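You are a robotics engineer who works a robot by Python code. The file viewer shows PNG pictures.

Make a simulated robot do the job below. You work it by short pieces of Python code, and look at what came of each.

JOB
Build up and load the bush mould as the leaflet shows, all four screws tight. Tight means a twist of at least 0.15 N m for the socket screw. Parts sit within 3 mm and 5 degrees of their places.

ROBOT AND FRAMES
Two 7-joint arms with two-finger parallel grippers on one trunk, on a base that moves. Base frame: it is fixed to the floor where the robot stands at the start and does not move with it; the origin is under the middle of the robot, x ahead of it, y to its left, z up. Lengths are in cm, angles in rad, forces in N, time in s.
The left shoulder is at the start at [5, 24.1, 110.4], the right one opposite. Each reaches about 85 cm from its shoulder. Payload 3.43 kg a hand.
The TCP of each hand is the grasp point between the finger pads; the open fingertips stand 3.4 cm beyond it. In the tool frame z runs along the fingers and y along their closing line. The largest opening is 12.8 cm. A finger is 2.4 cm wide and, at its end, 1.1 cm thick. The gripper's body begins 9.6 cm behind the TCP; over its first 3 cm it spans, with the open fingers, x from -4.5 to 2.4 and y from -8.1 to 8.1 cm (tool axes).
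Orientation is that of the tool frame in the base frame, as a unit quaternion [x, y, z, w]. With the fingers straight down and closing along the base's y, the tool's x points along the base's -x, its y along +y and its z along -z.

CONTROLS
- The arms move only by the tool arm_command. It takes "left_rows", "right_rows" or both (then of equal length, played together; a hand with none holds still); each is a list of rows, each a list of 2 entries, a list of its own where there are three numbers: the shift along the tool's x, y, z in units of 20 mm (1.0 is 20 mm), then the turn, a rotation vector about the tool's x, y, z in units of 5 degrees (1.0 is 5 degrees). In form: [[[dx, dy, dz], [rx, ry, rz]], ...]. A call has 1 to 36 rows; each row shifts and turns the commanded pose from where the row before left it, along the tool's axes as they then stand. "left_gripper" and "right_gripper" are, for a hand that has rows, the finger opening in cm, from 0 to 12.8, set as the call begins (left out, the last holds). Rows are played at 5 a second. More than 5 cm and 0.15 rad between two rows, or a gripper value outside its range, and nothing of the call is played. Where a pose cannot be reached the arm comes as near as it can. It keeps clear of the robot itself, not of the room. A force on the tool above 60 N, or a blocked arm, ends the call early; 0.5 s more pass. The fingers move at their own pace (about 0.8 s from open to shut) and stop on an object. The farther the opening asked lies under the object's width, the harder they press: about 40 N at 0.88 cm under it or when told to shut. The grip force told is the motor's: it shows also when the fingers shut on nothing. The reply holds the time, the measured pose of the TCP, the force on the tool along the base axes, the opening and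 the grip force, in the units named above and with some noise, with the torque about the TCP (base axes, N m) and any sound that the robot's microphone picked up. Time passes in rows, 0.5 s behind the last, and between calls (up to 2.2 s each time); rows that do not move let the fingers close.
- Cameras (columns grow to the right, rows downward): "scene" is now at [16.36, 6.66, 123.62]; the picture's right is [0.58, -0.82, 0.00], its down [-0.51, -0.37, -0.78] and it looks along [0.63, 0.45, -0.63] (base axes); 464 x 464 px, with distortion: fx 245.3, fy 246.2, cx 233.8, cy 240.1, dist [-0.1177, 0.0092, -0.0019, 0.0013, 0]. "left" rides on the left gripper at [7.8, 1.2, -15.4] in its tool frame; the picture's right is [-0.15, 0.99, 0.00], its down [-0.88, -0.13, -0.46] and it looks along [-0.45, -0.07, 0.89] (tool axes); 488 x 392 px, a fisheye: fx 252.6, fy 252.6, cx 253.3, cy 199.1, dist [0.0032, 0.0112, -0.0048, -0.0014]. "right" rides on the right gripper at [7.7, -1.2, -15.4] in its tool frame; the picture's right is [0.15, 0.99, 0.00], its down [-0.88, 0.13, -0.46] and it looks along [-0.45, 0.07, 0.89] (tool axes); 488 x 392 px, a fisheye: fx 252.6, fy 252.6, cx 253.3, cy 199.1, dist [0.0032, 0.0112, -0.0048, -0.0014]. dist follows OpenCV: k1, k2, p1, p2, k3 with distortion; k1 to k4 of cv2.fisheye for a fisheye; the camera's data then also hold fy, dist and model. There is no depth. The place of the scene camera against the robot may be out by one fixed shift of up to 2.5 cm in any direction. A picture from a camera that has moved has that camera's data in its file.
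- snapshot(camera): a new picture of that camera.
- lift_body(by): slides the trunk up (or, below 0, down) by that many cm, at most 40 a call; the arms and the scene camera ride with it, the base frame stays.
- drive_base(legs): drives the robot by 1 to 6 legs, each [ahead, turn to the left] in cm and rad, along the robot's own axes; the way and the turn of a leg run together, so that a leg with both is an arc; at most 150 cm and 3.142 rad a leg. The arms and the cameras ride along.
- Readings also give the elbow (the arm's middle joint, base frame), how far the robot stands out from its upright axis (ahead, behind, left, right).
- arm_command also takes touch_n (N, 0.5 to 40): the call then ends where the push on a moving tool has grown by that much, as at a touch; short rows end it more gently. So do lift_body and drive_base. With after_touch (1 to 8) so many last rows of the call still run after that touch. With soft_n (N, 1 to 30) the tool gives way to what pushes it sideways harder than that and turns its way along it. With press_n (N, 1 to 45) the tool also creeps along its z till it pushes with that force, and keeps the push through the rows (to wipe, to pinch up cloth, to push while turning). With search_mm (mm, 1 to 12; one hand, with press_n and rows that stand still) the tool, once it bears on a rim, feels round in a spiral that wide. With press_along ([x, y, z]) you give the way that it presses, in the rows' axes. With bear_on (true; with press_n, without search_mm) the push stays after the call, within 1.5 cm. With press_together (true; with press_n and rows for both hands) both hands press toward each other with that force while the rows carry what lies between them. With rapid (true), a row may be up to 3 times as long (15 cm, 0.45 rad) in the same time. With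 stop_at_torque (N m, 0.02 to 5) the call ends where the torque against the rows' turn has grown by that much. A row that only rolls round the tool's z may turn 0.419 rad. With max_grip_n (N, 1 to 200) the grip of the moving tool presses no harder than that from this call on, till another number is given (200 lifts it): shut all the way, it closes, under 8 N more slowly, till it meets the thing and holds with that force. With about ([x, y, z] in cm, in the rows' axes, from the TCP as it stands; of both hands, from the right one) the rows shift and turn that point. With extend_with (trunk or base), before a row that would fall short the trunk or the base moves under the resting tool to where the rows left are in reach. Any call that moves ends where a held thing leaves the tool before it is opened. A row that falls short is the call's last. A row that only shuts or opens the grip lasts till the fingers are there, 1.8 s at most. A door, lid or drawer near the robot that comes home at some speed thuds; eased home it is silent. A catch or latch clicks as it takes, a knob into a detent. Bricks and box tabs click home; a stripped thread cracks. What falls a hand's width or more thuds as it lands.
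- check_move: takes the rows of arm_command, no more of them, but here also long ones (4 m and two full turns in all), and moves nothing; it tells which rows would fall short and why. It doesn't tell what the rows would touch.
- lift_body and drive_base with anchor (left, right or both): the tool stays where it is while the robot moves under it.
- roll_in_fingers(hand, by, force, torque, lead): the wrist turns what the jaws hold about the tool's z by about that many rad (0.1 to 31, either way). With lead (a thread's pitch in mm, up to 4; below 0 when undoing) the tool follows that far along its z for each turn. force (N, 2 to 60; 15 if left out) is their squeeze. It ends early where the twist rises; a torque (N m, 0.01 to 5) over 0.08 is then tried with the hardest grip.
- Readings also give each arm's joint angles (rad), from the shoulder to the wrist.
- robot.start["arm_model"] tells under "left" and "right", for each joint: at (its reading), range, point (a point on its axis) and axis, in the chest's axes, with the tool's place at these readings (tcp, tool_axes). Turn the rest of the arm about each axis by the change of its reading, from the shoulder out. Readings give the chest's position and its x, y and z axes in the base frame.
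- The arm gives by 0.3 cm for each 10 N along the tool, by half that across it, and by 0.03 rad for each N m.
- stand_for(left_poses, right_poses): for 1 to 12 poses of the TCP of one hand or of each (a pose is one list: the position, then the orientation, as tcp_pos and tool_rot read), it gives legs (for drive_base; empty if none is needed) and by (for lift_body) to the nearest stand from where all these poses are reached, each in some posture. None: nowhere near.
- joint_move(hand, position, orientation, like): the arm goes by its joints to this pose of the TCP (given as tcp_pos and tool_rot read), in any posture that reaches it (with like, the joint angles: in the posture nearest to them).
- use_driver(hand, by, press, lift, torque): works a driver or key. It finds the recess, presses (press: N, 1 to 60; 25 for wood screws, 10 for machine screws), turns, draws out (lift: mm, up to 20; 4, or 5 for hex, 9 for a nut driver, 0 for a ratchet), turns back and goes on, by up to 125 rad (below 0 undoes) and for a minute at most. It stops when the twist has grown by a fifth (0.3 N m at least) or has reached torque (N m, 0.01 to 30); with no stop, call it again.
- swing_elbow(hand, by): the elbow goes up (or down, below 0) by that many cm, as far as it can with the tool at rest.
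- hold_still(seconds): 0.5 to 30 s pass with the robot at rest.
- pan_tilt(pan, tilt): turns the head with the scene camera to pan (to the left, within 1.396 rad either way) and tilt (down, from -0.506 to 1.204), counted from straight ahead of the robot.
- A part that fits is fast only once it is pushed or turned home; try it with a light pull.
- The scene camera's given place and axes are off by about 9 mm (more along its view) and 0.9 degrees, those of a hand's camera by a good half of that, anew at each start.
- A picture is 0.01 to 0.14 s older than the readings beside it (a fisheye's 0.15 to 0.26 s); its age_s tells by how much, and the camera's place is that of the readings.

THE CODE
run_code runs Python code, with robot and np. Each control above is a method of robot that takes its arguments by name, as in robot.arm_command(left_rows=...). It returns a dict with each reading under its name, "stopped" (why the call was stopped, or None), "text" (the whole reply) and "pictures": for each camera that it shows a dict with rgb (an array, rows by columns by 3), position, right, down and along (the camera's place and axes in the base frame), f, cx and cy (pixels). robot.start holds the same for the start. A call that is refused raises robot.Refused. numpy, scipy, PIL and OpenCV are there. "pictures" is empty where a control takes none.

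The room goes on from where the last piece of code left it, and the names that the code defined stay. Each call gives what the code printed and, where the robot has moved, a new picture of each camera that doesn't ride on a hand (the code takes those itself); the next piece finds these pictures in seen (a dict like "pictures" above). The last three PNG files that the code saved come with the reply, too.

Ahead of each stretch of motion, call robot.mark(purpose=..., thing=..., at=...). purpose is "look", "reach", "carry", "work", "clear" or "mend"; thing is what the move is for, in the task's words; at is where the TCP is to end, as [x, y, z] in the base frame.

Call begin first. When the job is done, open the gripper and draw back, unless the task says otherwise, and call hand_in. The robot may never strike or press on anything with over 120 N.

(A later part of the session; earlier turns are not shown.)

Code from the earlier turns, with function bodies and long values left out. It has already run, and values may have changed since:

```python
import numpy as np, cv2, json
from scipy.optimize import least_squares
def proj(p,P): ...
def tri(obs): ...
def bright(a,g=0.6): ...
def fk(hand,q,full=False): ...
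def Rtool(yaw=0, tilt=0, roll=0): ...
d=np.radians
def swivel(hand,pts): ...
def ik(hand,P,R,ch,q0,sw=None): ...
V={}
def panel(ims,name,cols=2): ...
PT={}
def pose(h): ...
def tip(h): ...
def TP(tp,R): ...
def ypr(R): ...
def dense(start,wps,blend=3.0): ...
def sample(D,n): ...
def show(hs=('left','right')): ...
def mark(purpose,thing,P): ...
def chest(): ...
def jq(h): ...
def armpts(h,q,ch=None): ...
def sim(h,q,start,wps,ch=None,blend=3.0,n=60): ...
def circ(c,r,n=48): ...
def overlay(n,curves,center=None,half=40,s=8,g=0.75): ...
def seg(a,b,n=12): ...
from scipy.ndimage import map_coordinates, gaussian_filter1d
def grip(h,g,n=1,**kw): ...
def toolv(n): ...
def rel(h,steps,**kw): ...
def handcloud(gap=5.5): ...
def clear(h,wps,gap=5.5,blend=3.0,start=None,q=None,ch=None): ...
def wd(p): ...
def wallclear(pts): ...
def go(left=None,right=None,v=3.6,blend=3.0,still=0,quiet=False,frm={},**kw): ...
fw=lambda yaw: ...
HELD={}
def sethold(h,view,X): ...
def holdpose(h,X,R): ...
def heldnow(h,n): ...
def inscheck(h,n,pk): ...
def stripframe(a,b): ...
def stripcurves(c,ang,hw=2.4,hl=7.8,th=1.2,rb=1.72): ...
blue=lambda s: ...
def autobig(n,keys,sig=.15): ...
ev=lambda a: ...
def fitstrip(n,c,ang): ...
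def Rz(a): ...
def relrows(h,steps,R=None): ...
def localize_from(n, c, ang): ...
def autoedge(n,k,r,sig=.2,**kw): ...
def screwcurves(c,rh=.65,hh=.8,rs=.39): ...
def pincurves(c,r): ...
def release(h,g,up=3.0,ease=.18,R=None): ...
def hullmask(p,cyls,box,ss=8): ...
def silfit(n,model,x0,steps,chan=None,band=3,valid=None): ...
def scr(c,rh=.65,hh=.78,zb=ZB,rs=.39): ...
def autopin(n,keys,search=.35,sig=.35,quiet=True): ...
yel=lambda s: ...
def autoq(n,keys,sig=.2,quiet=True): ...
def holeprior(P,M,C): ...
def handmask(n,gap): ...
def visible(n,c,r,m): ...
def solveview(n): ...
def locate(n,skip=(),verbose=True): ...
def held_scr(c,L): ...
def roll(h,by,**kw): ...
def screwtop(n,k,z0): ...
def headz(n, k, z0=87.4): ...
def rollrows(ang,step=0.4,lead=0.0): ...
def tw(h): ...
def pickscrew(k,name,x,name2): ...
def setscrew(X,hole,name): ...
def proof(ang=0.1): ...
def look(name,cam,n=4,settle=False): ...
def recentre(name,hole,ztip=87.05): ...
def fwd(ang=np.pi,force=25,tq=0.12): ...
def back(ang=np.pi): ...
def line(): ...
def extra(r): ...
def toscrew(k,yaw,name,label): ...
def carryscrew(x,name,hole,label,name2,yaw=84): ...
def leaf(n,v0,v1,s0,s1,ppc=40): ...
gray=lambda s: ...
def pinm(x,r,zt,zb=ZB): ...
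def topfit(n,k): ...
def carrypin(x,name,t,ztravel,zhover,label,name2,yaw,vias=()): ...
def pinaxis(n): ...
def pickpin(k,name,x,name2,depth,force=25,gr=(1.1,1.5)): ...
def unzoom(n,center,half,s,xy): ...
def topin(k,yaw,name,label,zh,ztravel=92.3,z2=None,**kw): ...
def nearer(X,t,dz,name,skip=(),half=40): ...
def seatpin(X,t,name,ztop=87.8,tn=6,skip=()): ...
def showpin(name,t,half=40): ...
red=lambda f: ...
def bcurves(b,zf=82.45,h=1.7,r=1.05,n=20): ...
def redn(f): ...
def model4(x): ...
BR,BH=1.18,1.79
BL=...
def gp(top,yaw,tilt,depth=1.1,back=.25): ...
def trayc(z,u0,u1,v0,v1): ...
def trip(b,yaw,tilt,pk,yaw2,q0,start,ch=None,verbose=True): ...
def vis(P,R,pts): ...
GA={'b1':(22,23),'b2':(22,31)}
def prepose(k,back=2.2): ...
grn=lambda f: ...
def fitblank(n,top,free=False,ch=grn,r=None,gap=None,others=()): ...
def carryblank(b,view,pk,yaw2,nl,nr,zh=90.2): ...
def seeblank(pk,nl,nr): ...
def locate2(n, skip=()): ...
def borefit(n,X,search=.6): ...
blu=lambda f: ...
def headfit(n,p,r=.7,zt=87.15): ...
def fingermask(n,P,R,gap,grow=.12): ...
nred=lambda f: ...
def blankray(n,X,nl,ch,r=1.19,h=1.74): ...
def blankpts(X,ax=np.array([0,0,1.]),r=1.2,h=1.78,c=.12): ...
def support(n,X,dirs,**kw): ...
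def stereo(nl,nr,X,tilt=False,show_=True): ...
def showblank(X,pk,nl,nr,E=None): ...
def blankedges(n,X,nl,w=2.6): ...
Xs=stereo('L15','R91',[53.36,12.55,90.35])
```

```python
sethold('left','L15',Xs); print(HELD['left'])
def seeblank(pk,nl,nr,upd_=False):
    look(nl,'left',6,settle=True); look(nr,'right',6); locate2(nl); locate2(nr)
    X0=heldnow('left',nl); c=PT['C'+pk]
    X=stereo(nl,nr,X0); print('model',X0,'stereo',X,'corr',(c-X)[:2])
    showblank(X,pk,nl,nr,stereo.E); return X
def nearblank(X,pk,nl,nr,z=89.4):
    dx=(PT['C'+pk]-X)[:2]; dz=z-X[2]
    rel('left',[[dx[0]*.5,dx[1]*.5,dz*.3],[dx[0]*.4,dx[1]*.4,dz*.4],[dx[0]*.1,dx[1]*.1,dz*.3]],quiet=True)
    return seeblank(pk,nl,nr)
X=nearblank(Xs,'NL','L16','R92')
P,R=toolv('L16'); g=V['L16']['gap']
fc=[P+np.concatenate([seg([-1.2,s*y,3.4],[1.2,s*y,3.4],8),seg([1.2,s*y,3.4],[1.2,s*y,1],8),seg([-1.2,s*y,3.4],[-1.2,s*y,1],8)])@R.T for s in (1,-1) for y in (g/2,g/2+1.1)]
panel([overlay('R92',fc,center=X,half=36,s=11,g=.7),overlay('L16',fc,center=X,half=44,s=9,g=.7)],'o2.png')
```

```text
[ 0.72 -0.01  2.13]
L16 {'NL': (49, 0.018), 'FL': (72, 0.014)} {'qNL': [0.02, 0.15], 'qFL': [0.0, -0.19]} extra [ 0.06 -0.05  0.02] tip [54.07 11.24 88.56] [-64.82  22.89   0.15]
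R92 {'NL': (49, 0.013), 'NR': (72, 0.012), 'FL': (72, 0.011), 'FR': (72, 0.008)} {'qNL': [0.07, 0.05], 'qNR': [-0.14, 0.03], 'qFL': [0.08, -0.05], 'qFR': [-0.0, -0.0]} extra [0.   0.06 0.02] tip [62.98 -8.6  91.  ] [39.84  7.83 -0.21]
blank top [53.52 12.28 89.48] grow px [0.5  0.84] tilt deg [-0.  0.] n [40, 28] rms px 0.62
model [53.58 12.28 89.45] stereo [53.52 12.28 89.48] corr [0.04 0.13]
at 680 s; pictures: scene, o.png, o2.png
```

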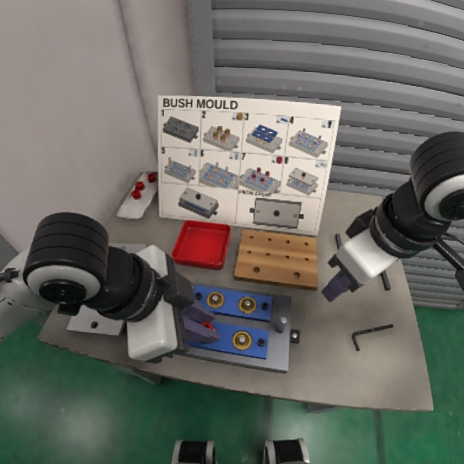

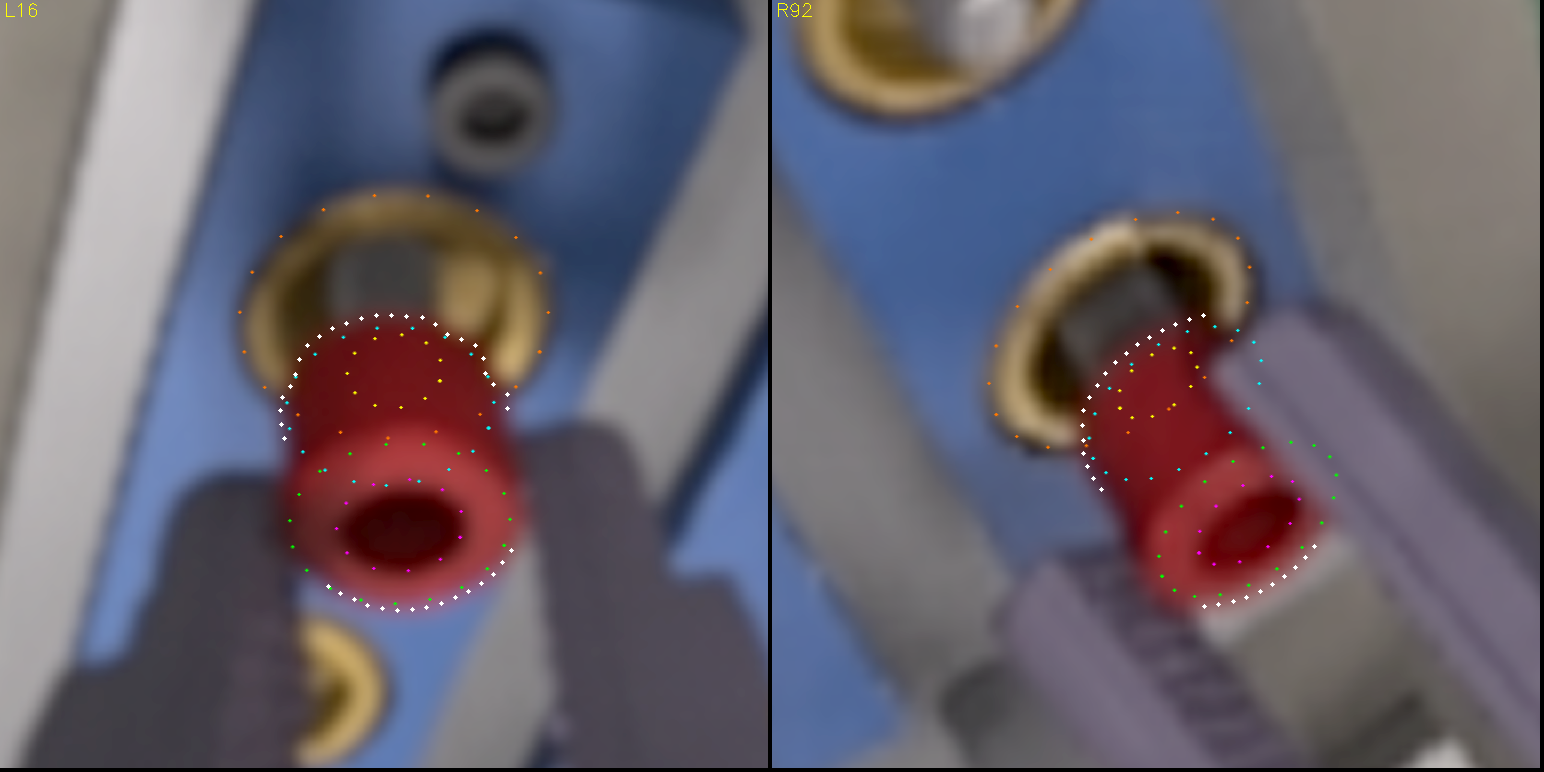

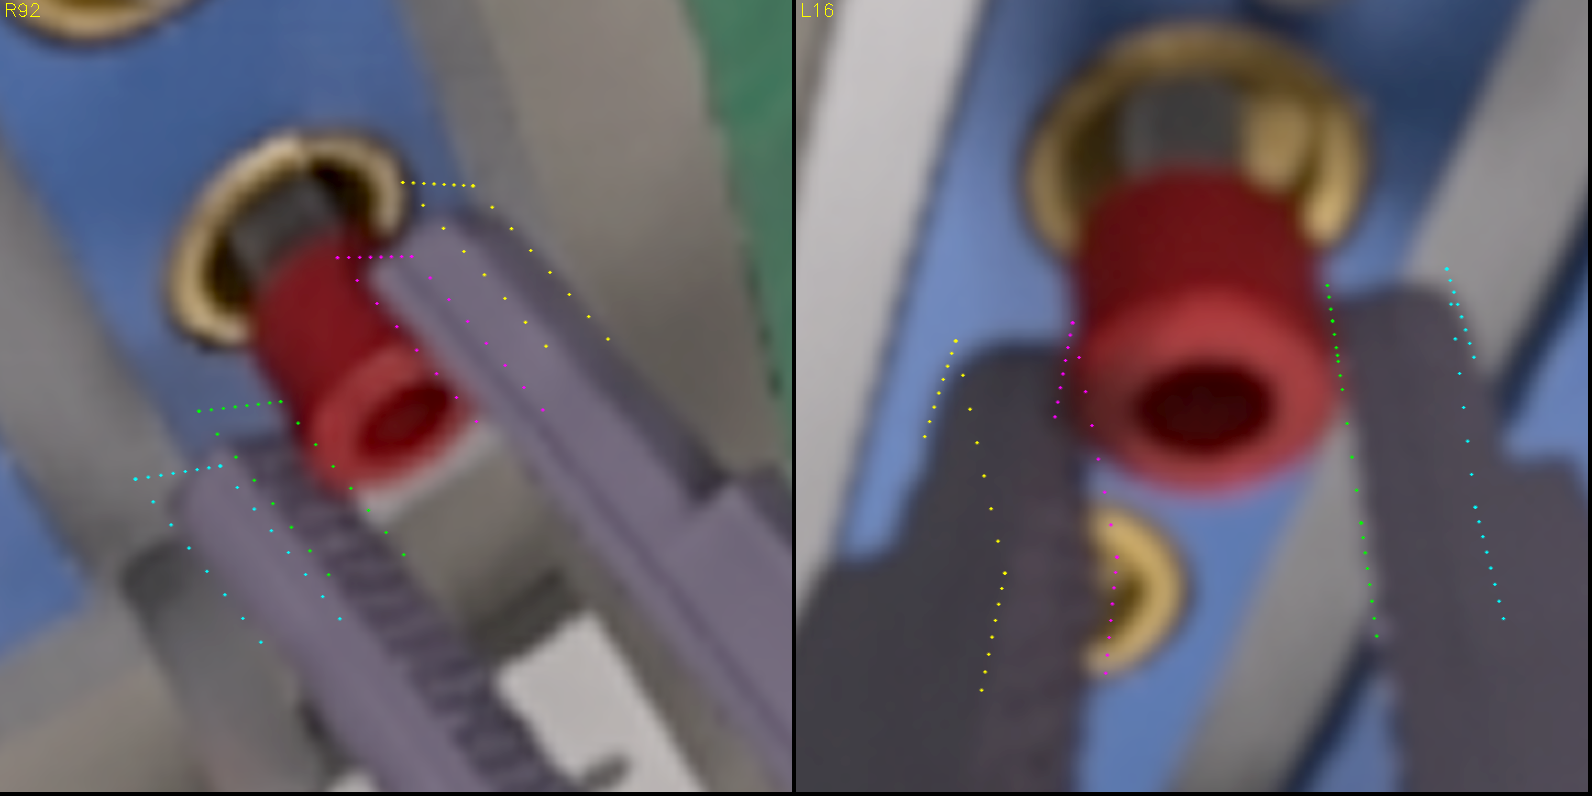

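```python
def seatblank(X,pk,nl,nr,k=.85,tn=4):
    dx=(PT['C'+pk]-X)[:2]*k; dz=86.85-X[2]; n=int(np.ceil(-dz/.25)); t0=tip('left')
    r=rel('left',[[dx[0],dx[1],-.08],[0,0,-.12]]+[[0,0,(dz+.2)/(n-1)]]*(n-1),touch_n=tn)
    look(nl,'left',6,settle=True); look(nr,'right',6); locate2(nl); locate2(nr); X=heldnow('left',nl)
    print('moved',tip('left')-t0,'top',X); show(['left']); showblank(X,pk,nl,nr); return X
sethold('left','L16',X)
X=seatblank(X,'NL','L17','R93')
```

```text
left tip [54.12 11.42 86.69] ypr [-64.96  22.67   0.36] F [-0.89 -0.07  1.6 ] M [-0.01  0.02  0.01] gap 2.36 grip 10.3 elbow [ 36.5   45.17 100.24] q [ 0.62  0.64 -0.93  2.33  0.98 -1.61  0.  ]
t 682.6 chest [ 22.99   0.99 120.26] stopped stopped in row 12 (left hand): the force on the tool changed by as much as was asked; the commanded pose now lies on the row's line, as far along as the tool got
   >> stopped in row 12 (left hand): the force on the tool changed by as much as was asked; the commanded pose now lies on the row's line, as far along as the tool got
L17 {'NL': (29, 0.023), 'FL': (71, 0.012)} {'qNL': [-0.15, -0.09], 'qFL': [0.04, 0.04]} extra [-0.04  0.04 -0.04] tip [54.22 11.27 86.56] [-64.79  22.88   0.25]
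R93 {'NL': (22, 0.006), 'NR': (72, 0.013), 'FL': (72, 0.01), 'FR': (72, 0.009)} {'qNL': [0.08, 0.21], 'qNR': [-0.12, 0.01], 'qFL': [0.09, -0.06], 'qFR': [0.01, 0.01]} extra [0.01 0.06 0.03] tip [62.98 -8.59 90.99] [39.83  7.83 -0.21]
moved [ 0.13 -0.03 -1.96] top [53.67 12.31 87.48]
left tip [54.13 11.41 86.69] ypr [-64.96  22.67   0.36] F [-0.85  0.56 -0.4 ] M [-0.   -0.01  0.  ] gap 2.36 grip 9.4 elbow [ 36.5   45.17 100.24] q [ 0.62  0.64 -0.93  2.33  0.98 -1.61  0.  ]
t 683.1 chest [ 22.99   0.99 120.27] stopped None
at 683 s; pictures: scene, o.png
```

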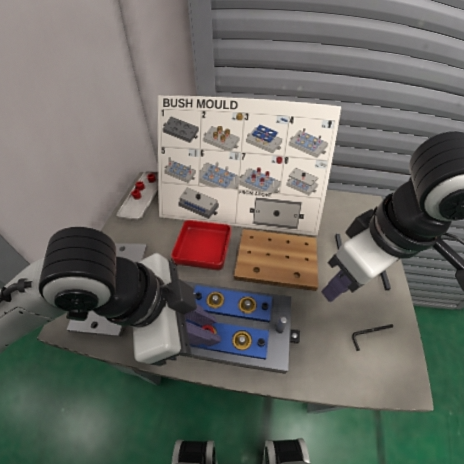

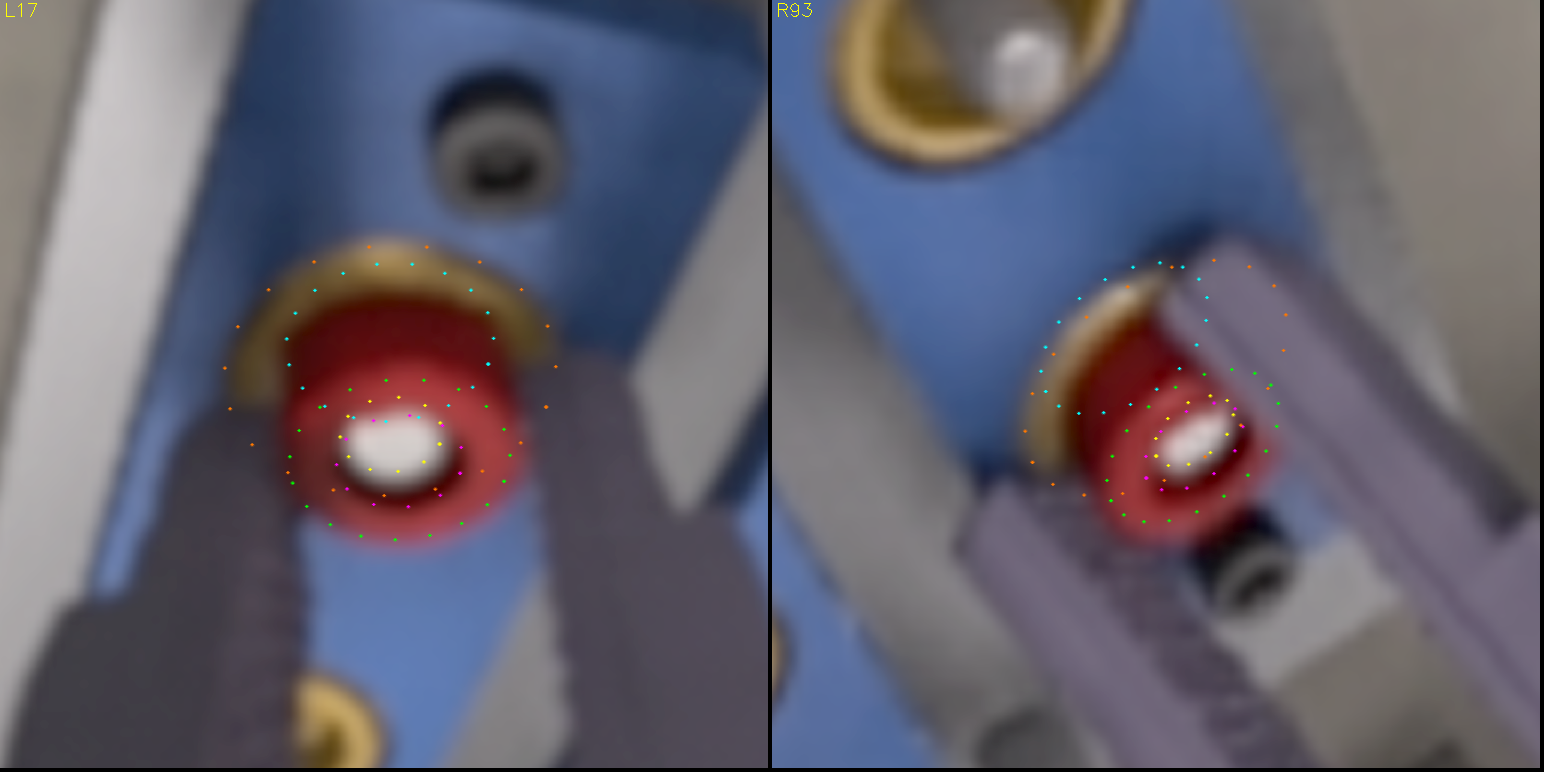

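```python
mark('clear','red blank',pose('left')[0]+[0,0,3])
release('left',3.5,up=2.6,ease=.15)
look('R94','right',6); locate2('R94')
c=PT['CNL']
a=overlay('R94',[circ([c[0],c[1],87.22],1.1,20),circ(c,.5,12)],center=c,half=24,s=14,g=.7); panel([a],'o.png',1)
# corrected finger model: real tips lie 0.4 cm nearer the camera
FO=np.array([.1,0,-.41]); ZT=84.58
def gp(top,yaw,tilt,depth=.95,back=.25):
    R=Rtool(d(yaw),d(tilt)); f=np.array([np.cos(d(yaw)),np.sin(d(yaw)),0])
    P,R=TP(np.array(top)-back*f-[0,0,depth]-1.2*R[:,0],R); return (P-R@FO,R)
for n in ('L12','L13'):
    x=fitblank(n,np.r_[BL['b2'][:2]-[.4,.15],ZT],others=[np.r_[BL['b3'][:2]-[.5,.15],ZT]]); print(n,x)
BL['b2']=np.r_[x[0],ZT]
pre=prepose('b2'); t0=tip('left'); R0_=pose('left')[1]
mouth=TP([76,38.5,91.5],Rtool(d(18),d(31)))
wl=[TP([t0[0],t0[1],93.0],R0_),mouth,(pre[0]+[-1.8,-.6,1.6],pre[1]),pre]
clear('left',wl,3.5,blend=2.5); show(['left'])
print(swivel('left',fk('left',jq('left'),True)[2]))
for sw in np.arange(-1.6,1.7,.2):
    q,e,pts,s_=ik('left',pre[0],pre[1],chest(),np.array([.9,.27,-.32,1.05,.3,-1.5,.33]),sw)
    if e<.1: print('%.1f'%sw,'elbow',pts[3],'clear %.1f'%wallclear(pts),q)
```

```text
R94 {'NL': (35, 0.005), 'NR': (72, 0.014), 'FL': (72, 0.011), 'FR': (72, 0.008)} {'qNL': [0.11, 0.01], 'qNR': [-0.11, 0.03], 'qFL': [0.09, -0.04], 'qFR': [-0.01, 0.03]} extra [0.   0.06 0.03] tip [62.99 -8.6  90.99] [39.84  7.83 -0.23]
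L12 (array([90.07, 42.93]), 12.6, array([96., 17.]))
L13 (array([90.02, 42.9 ]), 10.4, array([76., 15.]))
left leaflet 4.1 wall 3.0 arm axis to wall 8.2 ikerr 0.00 q [ 1.01  0.37 -0.7   0.97  0.51 -1.25  0.53] elbow [ 47.24  39.94 105.95] low elbow 100.9
left tip [54.11 11.45 89.54] ypr [-64.96  23.43   0.03] F [-0.19 -0.46  0.8 ] M [-0.01 -0.02 -0.01] gap 3.45 grip 0.1 elbow [ 38.06  45.24 100.87] q [ 0.68  0.62 -0.89  2.36  1.06 -1.66  0.04]
t 684.5 chest [ 22.99   0.99 120.27] stopped None
0.9169105604583184
-1.2 elbow [ 52.39  20.67 109.42] clear 12.3 [ 1.16 -0.38  1.11  0.96 -0.93 -1.07 -0.32]
-1.0 elbow [ 51.88  21.27 107.95] clear 12.3 [ 1.1  -0.35  0.97  0.97 -0.83 -1.12 -0.28]
-0.8 elbow [ 51.16  22.68 106.05] clear 12.3 [ 1.03 -0.29  0.77  0.97 -0.69 -1.18 -0.2 ]
-0.6 elbow [ 50.43  24.46 104.48] clear 12.3 [ 0.97 -0.22  0.57  0.97 -0.54 -1.24 -0.12]
-0.4 elbow [ 49.72  26.53 103.32] clear 12.3 [ 0.93 -0.14  0.39  0.97 -0.39 -1.28 -0.03]
-0.2 elbow [ 49.05  28.8  102.6 ] clear 12.3 [ 0.9  -0.05  0.21  0.97 -0.24 -1.31  0.06]
-0.0 elbow [ 48.46  31.2  102.36] clear 12.3 [ 0.89  0.04  0.03  0.97 -0.09 -1.32  0.16]
0.2 elbow [ 47.96  33.61 102.61] clear 12.3 [ 0.9   0.13 -0.15  0.97  0.07 -1.33  0.26]
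0.4 elbow [ 47.59  35.95 103.32] clear 12.3 [ 0.92  0.22 -0.33  0.97  0.22 -1.31  0.35]
0.6 elbow [ 47.34  38.13 104.49] clear 11.9 [ 0.96  0.3  -0.52  0.97  0.37 -1.28  0.45]
0.8 elbow [ 47.24  40.04 106.05] clear 10.3 [ 1.01  0.37 -0.72  0.97  0.52 -1.24  0.54]
1.0 elbow [ 47.28  41.63 107.95] clear 8.9 [ 1.09  0.44 -0.92  0.97  0.67 -1.19  0.62]
1.2 elbow [ 47.47  42.83 110.11] clear 7.8 [ 1.17  0.48 -1.14  0.97  0.81 -1.13  0.7 ]
1.4 elbow [ 47.79  43.58 112.45] clear 7.0 [ 1.27  0.51 -1.36  0.97  0.96 -1.05  0.76]
1.6 elbow [ 48.24  43.86 114.87] clear 6.7 [ 1.38  0.52 -1.59  0.97  1.11 -0.97  0.82]
at 684 s; pictures: scene, o.png
```

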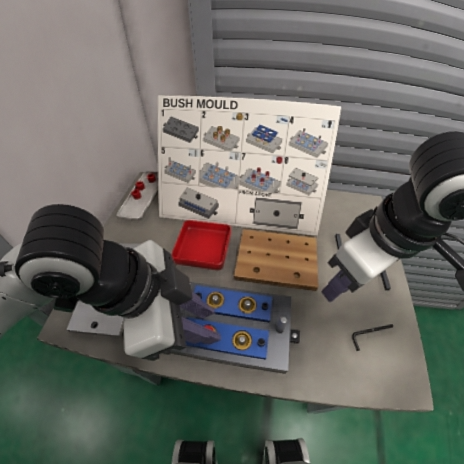

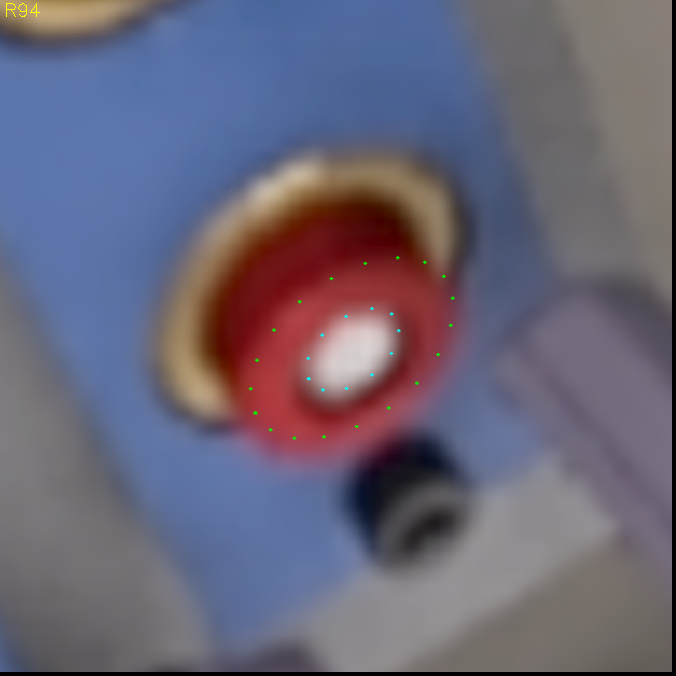

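```python
wl=[TP([t0[0],t0[1],92.8],R0_),TP([74,25,93],Rtool(d(8),d(29))),TP([82.5,39.8,89.8],Rtool(d(21),d(31))),pre]
clear('left',wl,3.5,blend=4)
D=dense(pose('left'),wl,4.0); hcx=handcloud(3.5)
print('min to guide pin',min(np.linalg.norm(P+hcx@R.T-PT['G1'],axis=1).min() for P,R in sample(D,80)))
qs,e=sim('left',jq('left'),pose('left'),wl,None,4.0)
for q in qs[::6]:
    pts=armpts('left',q)[2]; print(pts[3],'%.1f'%wallclear(pts),'sw %.2f'%swivel('left',fk('left',q,True)[2]))
panel([bright(V[n]['rgb'],.7) for n in ('S0','L0','R0','R90','R74','S13')],'o.png',3)
```

```text
left leaflet 4.1 wall 3.0 arm axis to wall 8.6 ikerr 0.00 q [ 1.02  0.38 -0.72  0.97  0.53 -1.24  0.54] elbow [ 47.24  40.11 106.11] low elbow 100.9
min to guide pin 4.158189150842112
[ 37.91  45.27 100.87] 14.3 sw 0.92
[ 39.33  45.23 101.95] 13.1 sw 0.91
[ 39.05  45.48 101.99] 13.1 sw 0.90
[ 39.41  45.14 101.93] 12.8 sw 0.89
[ 40.35  44.29 101.87] 12.3 sw 0.87
[ 41.77  43.02 101.96] 11.9 sw 0.84
[ 42.29  42.88 102.36] 11.4 sw 0.84
[ 41.89  43.9  102.97] 10.3 sw 0.85
[ 42.33  44.11 103.68] 8.9 sw 0.85
[ 44.71  42.38 104.72] 8.9 sw 0.83
at 684 s; pictures: o.png
```

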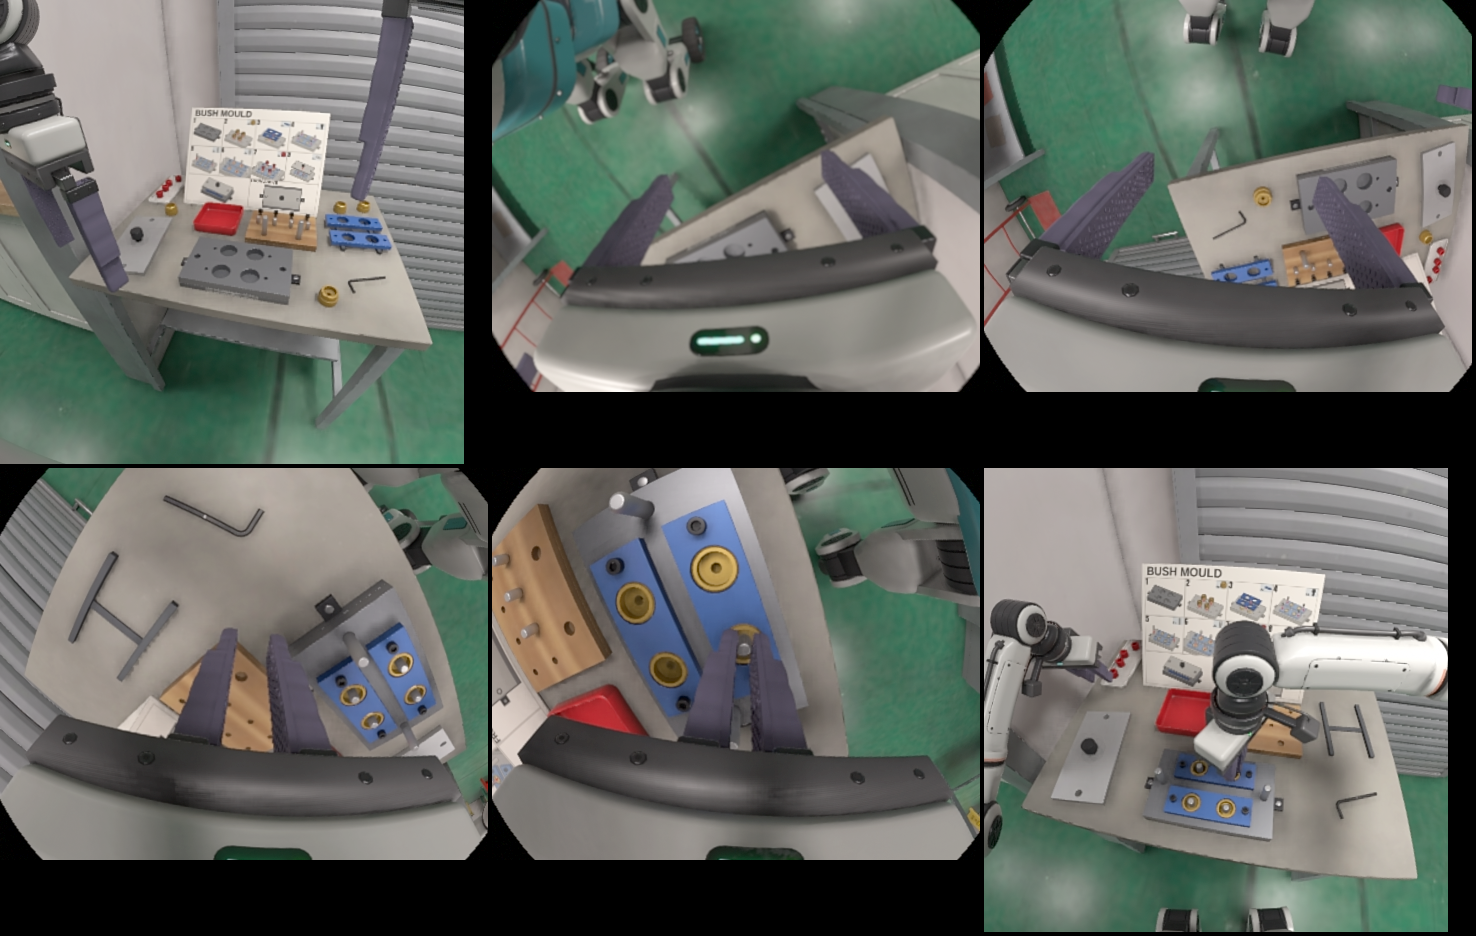

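```python
mark('reach','red blank',gp(BL['b2'],*GA['b2'])[0])
wl=[TP([t0[0],t0[1],92.8],R0_),TP([77,28,92.5],Rtool(d(14),d(30)))]
go(left=wl,v=3.8,blend=2.5)
print('sw',swivel('left',fk('left',jq('left'),True)[2]))
wl=[TP([83.5,39.8,89.5],Rtool(d(22),d(31))),pre]
clear('left',wl,3.5,blend=4)
```

```text
Traceback (most recent call last):
  File "code161", line 4, in <module>
    go(left=wl,v=3.8,blend=2.5)
    ~~^^^^^^^^^^^^^^^^^^^^^^^^^
  File "code38", line 15, in go
    return cmd(quiet=quiet,**p,**kw)
  File "code14", line 48, in cmd
    r=upd(robot.arm_command(**kw))
          ~~~~~~~~~~~~~~~~~^^^^^^
Refused: row 3 steps farther than a row can; nothing moved
at 684 s; pictures: scene
```

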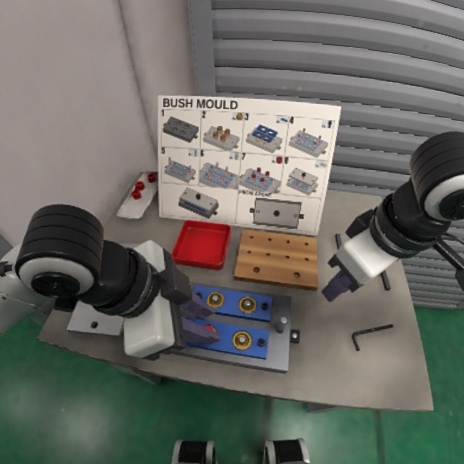

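```python
go(left=wl,v=3.6,blend=2.5)
print('sw',swivel('left',fk('left',jq('left'),True)[2]))
wl=[TP([83.5,39.8,89.5],Rtool(d(22),d(31))),pre]
clear('left',wl,3.5,blend=4)
```

```text
left tip [76.78 28.04 92.39] ypr [13.96 29.99  0.75] F [ 0.06 -0.13  1.1 ] M [0.04 0.02 0.04] gap 3.45 grip 0.0 elbow [ 43.19  41.85 102.6 ] q [ 0.84  0.46 -0.76  1.83  0.53 -1.76  0.85]
t 687.5 chest [ 22.98   0.99 120.27] stopped None
sw 0.825135403748413
left leaflet 3.4 wall 3.0 arm axis to wall 8.9 ikerr 0.00 q [ 1.02  0.38 -0.72  0.97  0.52 -1.24  0.54] elbow [ 47.24  40.08 106.1 ] low elbow 102.5
at 687 s; pictures: scene
```

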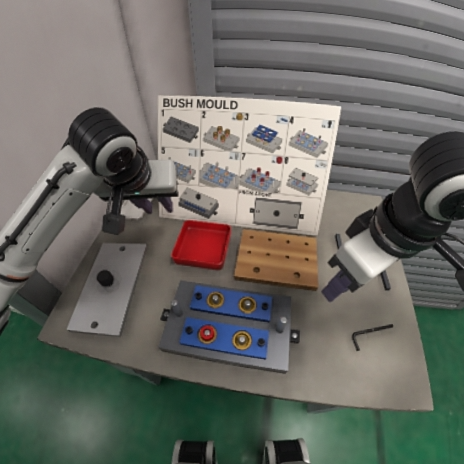

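```python
go(left=wl,v=2.8,blend=4)
look('L18','left',6,settle=True)
BL['b3']=np.array([93.85,43.45,ZT]); BL['b4']=np.array([98.1,41.3,ZT])
x=fitblank('L18',BL['b2'],others=[BL['b3']]); print(x)
b=np.r_[x[0],ZT]
a=overlay('L18',bcurves(b,zf=ZT-BH,h=BH,r=BR,n=14)+bcurves(BL['b3'],zf=ZT-BH,h=BH,r=BR,n=14),center=b,half=50,s=7)
panel([a,bright(V['L18']['rgb'],.8)],'o.png')
print(gp(b,*GA['b2'])[0]-toolv('L18')[0])
```

```text
left tip [90.13 42.77 85.74] ypr [22.01 30.83 -0.22] F [0.49 0.67 0.9 ] M [-0.01  0.01  0.02] gap 3.45 grip 0.0 elbow [ 47.25  39.92 105.98] q [ 1.02  0.36 -0.7   0.95  0.51 -1.24  0.53]
t 689.9 chest [ 22.99   0.99 120.27] stopped None
(array([90.07, 42.86]), 11.4, array([83., 15.]))
[ 0.8   0.49 -1.8 ]
at 690 s; pictures: scene, o.png
```

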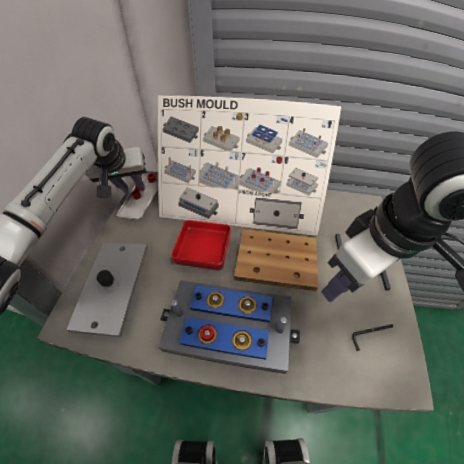

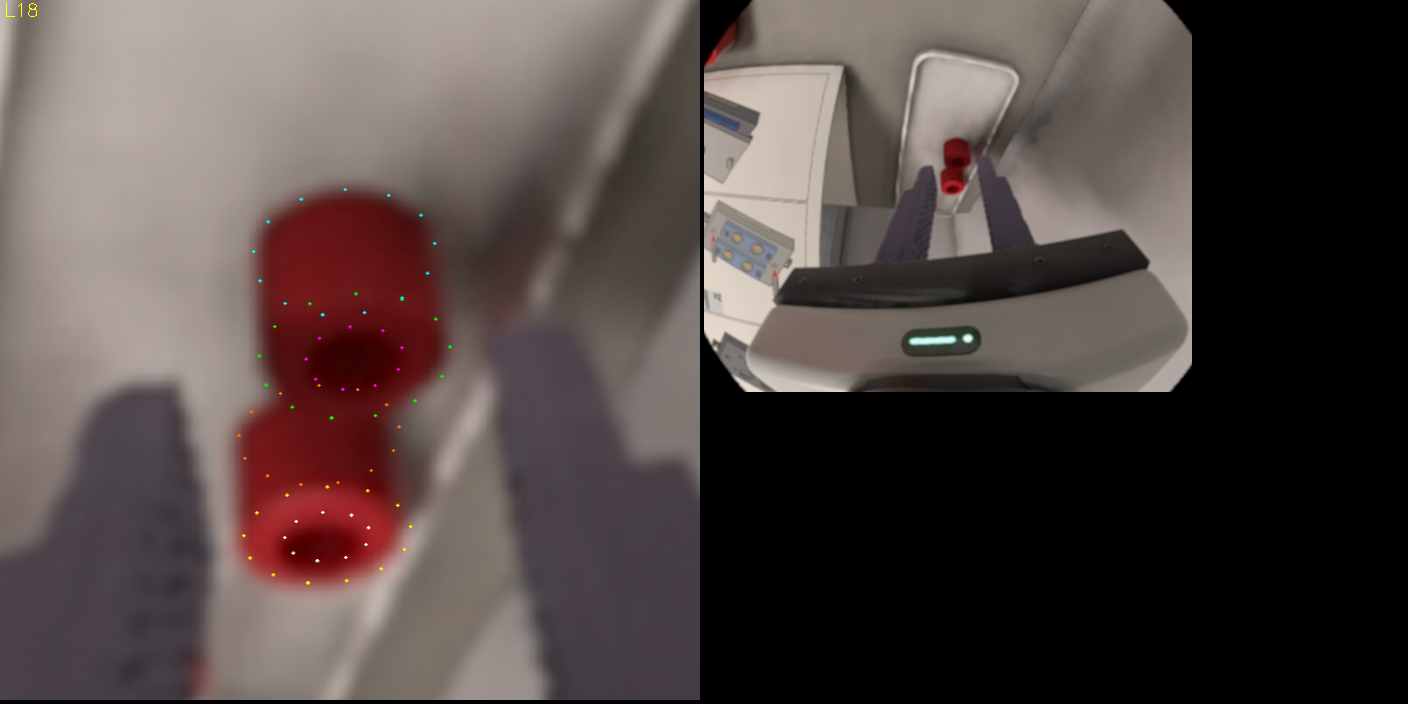

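```python
def pickblank(k,b,view,n1,n2,others=()):
    dx=gp(b,*GA[k])[0]-toolv(view)[0]
    r=rel('left',[dx*a for a in (.15,.25,.25,.2,.1,.05)],touch_n=3,quiet=True)
    look(n1,'left',6,settle=True); x=fitblank(n1,b,others=others); b=np.r_[x[0],b[2]]; e=gp(b,*GA[k])[0]-toolv(n1)[0]; print(x,'left over',e)
    if r['stopped'] or np.linalg.norm(e)>.3:
        panel([overlay(n1,bcurves(b,zf=ZT-BH,h=BH,r=BR,n=14),center=b,half=50,s=7)],'o.png',1); raise RuntimeError('check')
    grip('left',0,4,max_grip_n=12)
    look(n2,'left',6); sethold('left',n1,b); HELD['left'][1]=0; print(HELD['left']); b=heldnow('left',n2)
    panel([overlay(n,bcurves(heldnow('left',n),zf=heldnow('left',n)[2]-BH,h=BH,r=BR,n=14),center=b,half=40,s=8,g=.6) for n in (n1,n2)],'o.png')
    return b
b=pickblank('b2',b,'L18','L19','L20',others=[BL['b3']])
```

```text
(array([89.96, 42.84]), 9.9, array([63., 13.])) left over [-0.14 -0.02  0.06]
left tip [90.98 43.27 84.  ] ypr [22.04 30.88 -0.12] F [0.3 0.2 0.3] M [-0.02  0.02 -0.02] gap 2.37 grip 9.6 elbow [ 48.13  38.68 105.98] q [ 1.03  0.33 -0.7   0.84  0.51 -1.17  0.49]
t 694.2 chest [ 22.99   0.99 120.27] stopped None
[0.68 0.   2.19]
at 694 s; pictures: scene, o.png
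```

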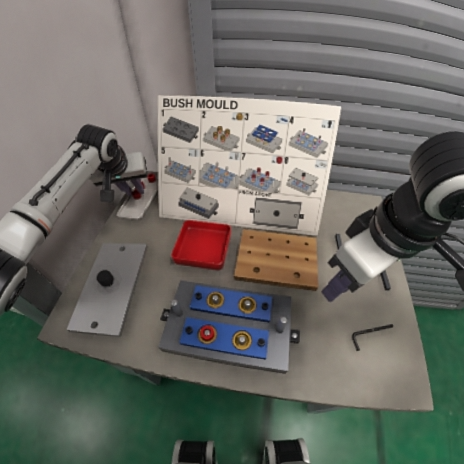

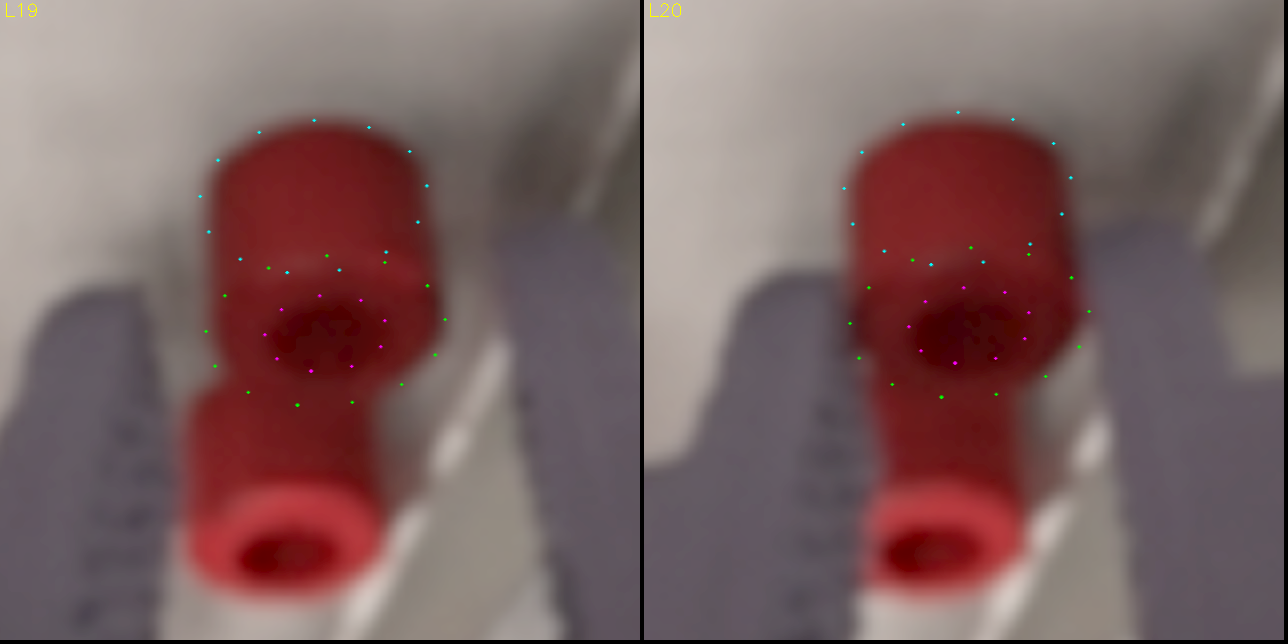

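```python
def carryblank(b,view,pk,yaw2,nl,nr,zh=90.0,via=(76,28,93),dry=False):
    Rg=toolv(view)[1]; y0=ypr(Rg)[0]; c=PT['C'+pk]; Ry=lambda y:Rz(d(y-y0))@Rg
    wl=[holdpose('left',b+[-.6,-.2,3.0],Rg),holdpose('left',[83,39.6,90.5],Rg),holdpose('left',via,Ry(min(y0,8))),holdpose('left',[c[0],c[1],93.6],Ry(yaw2)),holdpose('left',[c[0],c[1],zh],Ry(yaw2))]
    clear('left',wl,2.4,blend=3)
    if dry: return wl
    mark('carry','red blank',holdpose('left',c,Ry(yaw2))[0])
    go(left=wl,v=3.4,blend=3,frm={'left':view})
    return seeblank(pk,nl,nr)
X=carryblank(b,'L20','NR',-65,'L21','R95')
```

```text
left leaflet 3.0 wall 2.6 arm axis to wall 9.1 ikerr 0.00 q [ 0.64  0.52 -0.98  2.36  0.91 -1.55  0.1 ] elbow [38.28 42.52 98.67] low elbow 99.0
left tip [53.99  5.17 89.45] ypr [-65.1   30.9   -0.29] F [0.  0.  0.2] M [0.   0.01 0.04] gap 2.37 grip 9.9 elbow [38.7  42.76 99.07] q [ 0.65  0.53 -0.99  2.37  0.93 -1.54  0.11]
t 698.7 chest [ 22.87   1.   120.27] stopped None
L21 {'NL': (48, 0.013), 'NR': (55, 0.015), 'FL': (72, 0.006), 'FR': (72, 0.015)} {'qNL': [-0.01, -0.05], 'qNR': [0.12, 0.08], 'qFL': [-0.04, 0.07], 'qFR': [-0.04, -0.11]} extra [ 0.11 -0.01  0.11] tip [53.94  5.04 89.49] [-64.99  30.96  -0.26]
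R95 {'NR': (52, 0.01), 'FL': (72, 0.01), 'FR': (72, 0.007)} {'qNR': [-0.03, 0.08], 'qFL': [0.08, -0.04], 'qFR': [-0.03, -0.02]} extra [0.02 0.06 0.03] tip [62.97 -8.59 90.99] [39.82  7.82 -0.21]
blank top [53.46  6.02 90.16] grow px [0.47 0.84] tilt deg [-0.  0.] n [41, 29] rms px 0.52
model [53.43  6.13 90.18] stereo [53.46  6.02 90.16] corr [0.09 0.2 ]
at 699 s; pictures: scene, o.png
```

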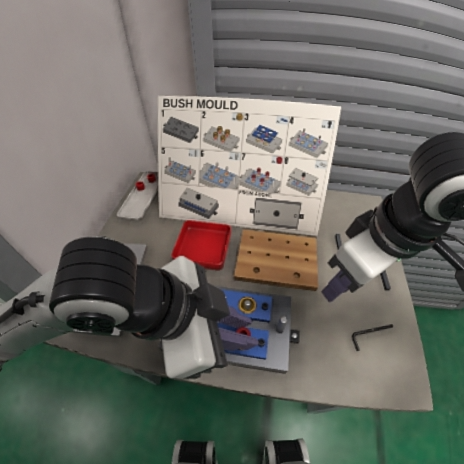

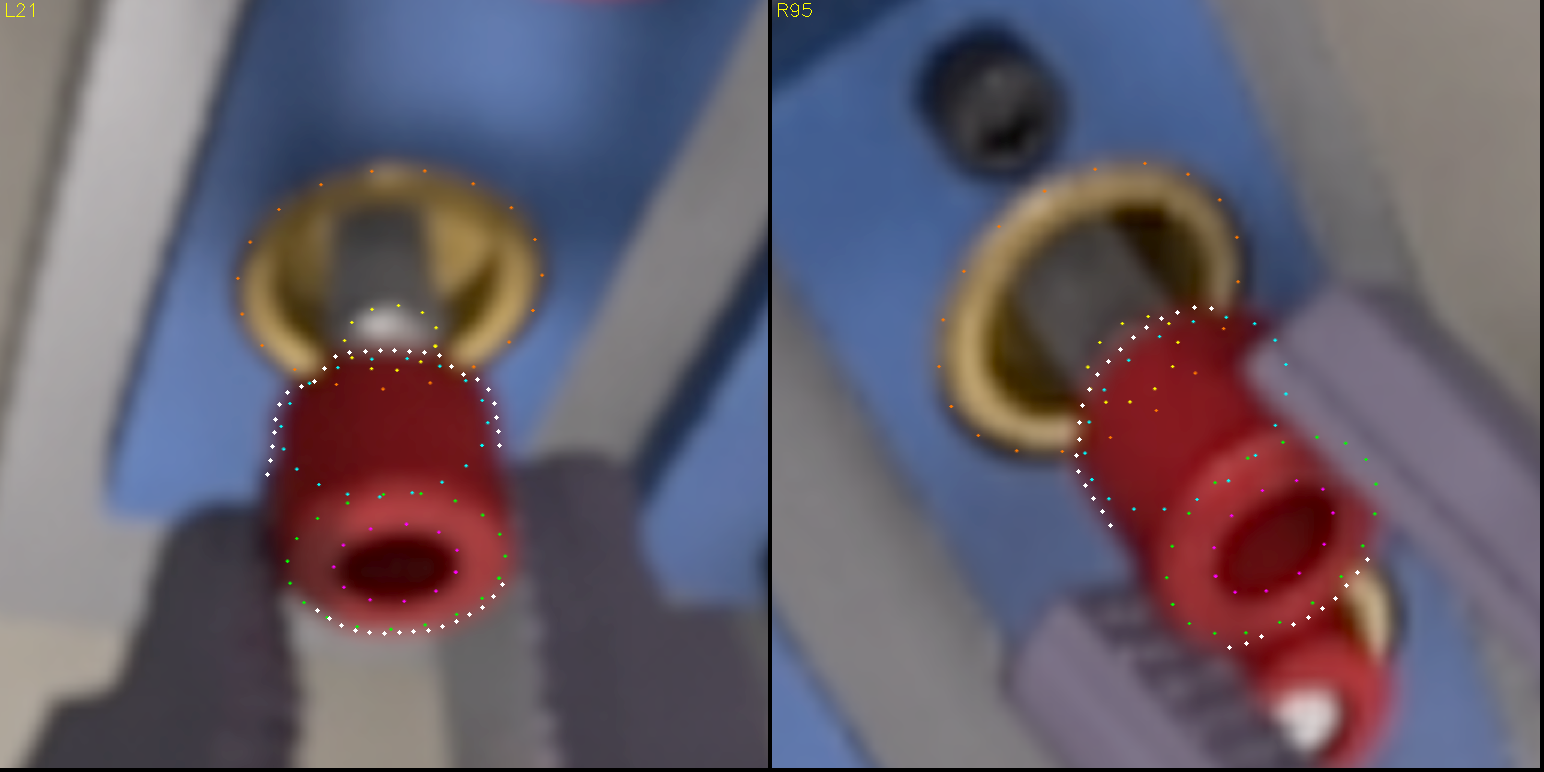

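```python
sethold('left','L21',X)
X=nearblank(X,'NR','L22','R96')
if np.linalg.norm((PT['CNR']-X)[:2])<.16:
    sethold('left','L22',X); X=seatblank(X,'NR','L23','R97')
```

```text
L22 {'NL': (47, 0.012), 'NR': (50, 0.025), 'FL': (72, 0.009), 'FR': (72, 0.012)} {'qNL': [-0.0, -0.01], 'qNR': [0.09, 0.2], 'qFL': [-0.03, -0.01], 'qFR': [-0.02, -0.15]} extra [0.14 0.08 0.09] tip [54.03  5.24 88.7 ] [-65.02  30.98  -0.23]
R96 {'NR': (51, 0.014), 'FL': (72, 0.009), 'FR': (72, 0.008)} {'qNR': [-0.03, 0.09], 'qFL': [0.08, -0.05], 'qFR': [-0.04, -0.01]} extra [0.01 0.06 0.03] tip [62.97 -8.59 90.99] [39.82  7.82 -0.22]
blank top [53.53  6.24 89.35] grow px [0.77 0.78] tilt deg [-0.  0.] n [41, 31] rms px 0.69
model [53.54  6.23 89.37] stereo [53.53  6.24 89.35] corr [ 0.02 -0.02]
left tip [54.03  5.5  86.72] ypr [-65.    30.89   0.06] F [0.11 0.28 1.1 ] M [ 0.02 -0.01  0.03] gap 2.37 grip 9.2 elbow [36.85 43.43 98.49] q [ 0.6   0.57 -1.02  2.33  0.87 -1.47  0.07]
t 703.5 chest [ 22.86   1.01 120.27] stopped stopped in row 12 (left hand): the force on the tool changed by as much as was asked; the commanded pose now lies on the row's line, as far along as the tool got
   >> stopped in row 12 (left hand): the force on the tool changed by as much as was asked; the commanded pose now lies on the row's line, as far along as the tool got
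L23 {'NL': (48, 0.014), 'NR': (25, 0.01), 'FL': (72, 0.01), 'FR': (72, 0.014)} {'qNL': [-0.02, 0.11], 'qNR': [0.15, -0.09], 'qFL': [-0.0, -0.01], 'qFR': [0.02, -0.12]} extra [ 0.15 -0.13  0.12] tip [54.01  5.27 86.82] [-64.97  30.91  -0.15]
R97 {'NL': (28, 0.019), 'NR': (33, 0.011), 'FL': (72, 0.01), 'FR': (72, 0.008)} {'qNL': [0.13, -0.05], 'qNR': [-0.06, 0.23], 'qFL': [0.05, -0.04], 'qFR': [-0.05, 0.0]} extra [0.01 0.06 0.  ] tip [62.97 -8.61 91.01] [39.83  7.82 -0.22]
moved [ 0.09  0.11 -2.04] top [53.51  6.26 87.47]
left tip [54.03  5.49 86.72] ypr [-65.    30.89   0.06] F [ 0.33 -0.78  0.8 ] M [-0.03 -0.02  0.01] gap 2.37 grip 9.7 elbow [36.85 43.43 98.49] q [ 0.6   0.57 -1.02  2.33  0.87 -1.47  0.07]
t 704.0 chest [ 22.86   1.01 120.27] stopped None
at 704 s; pictures: scene, o.png
```

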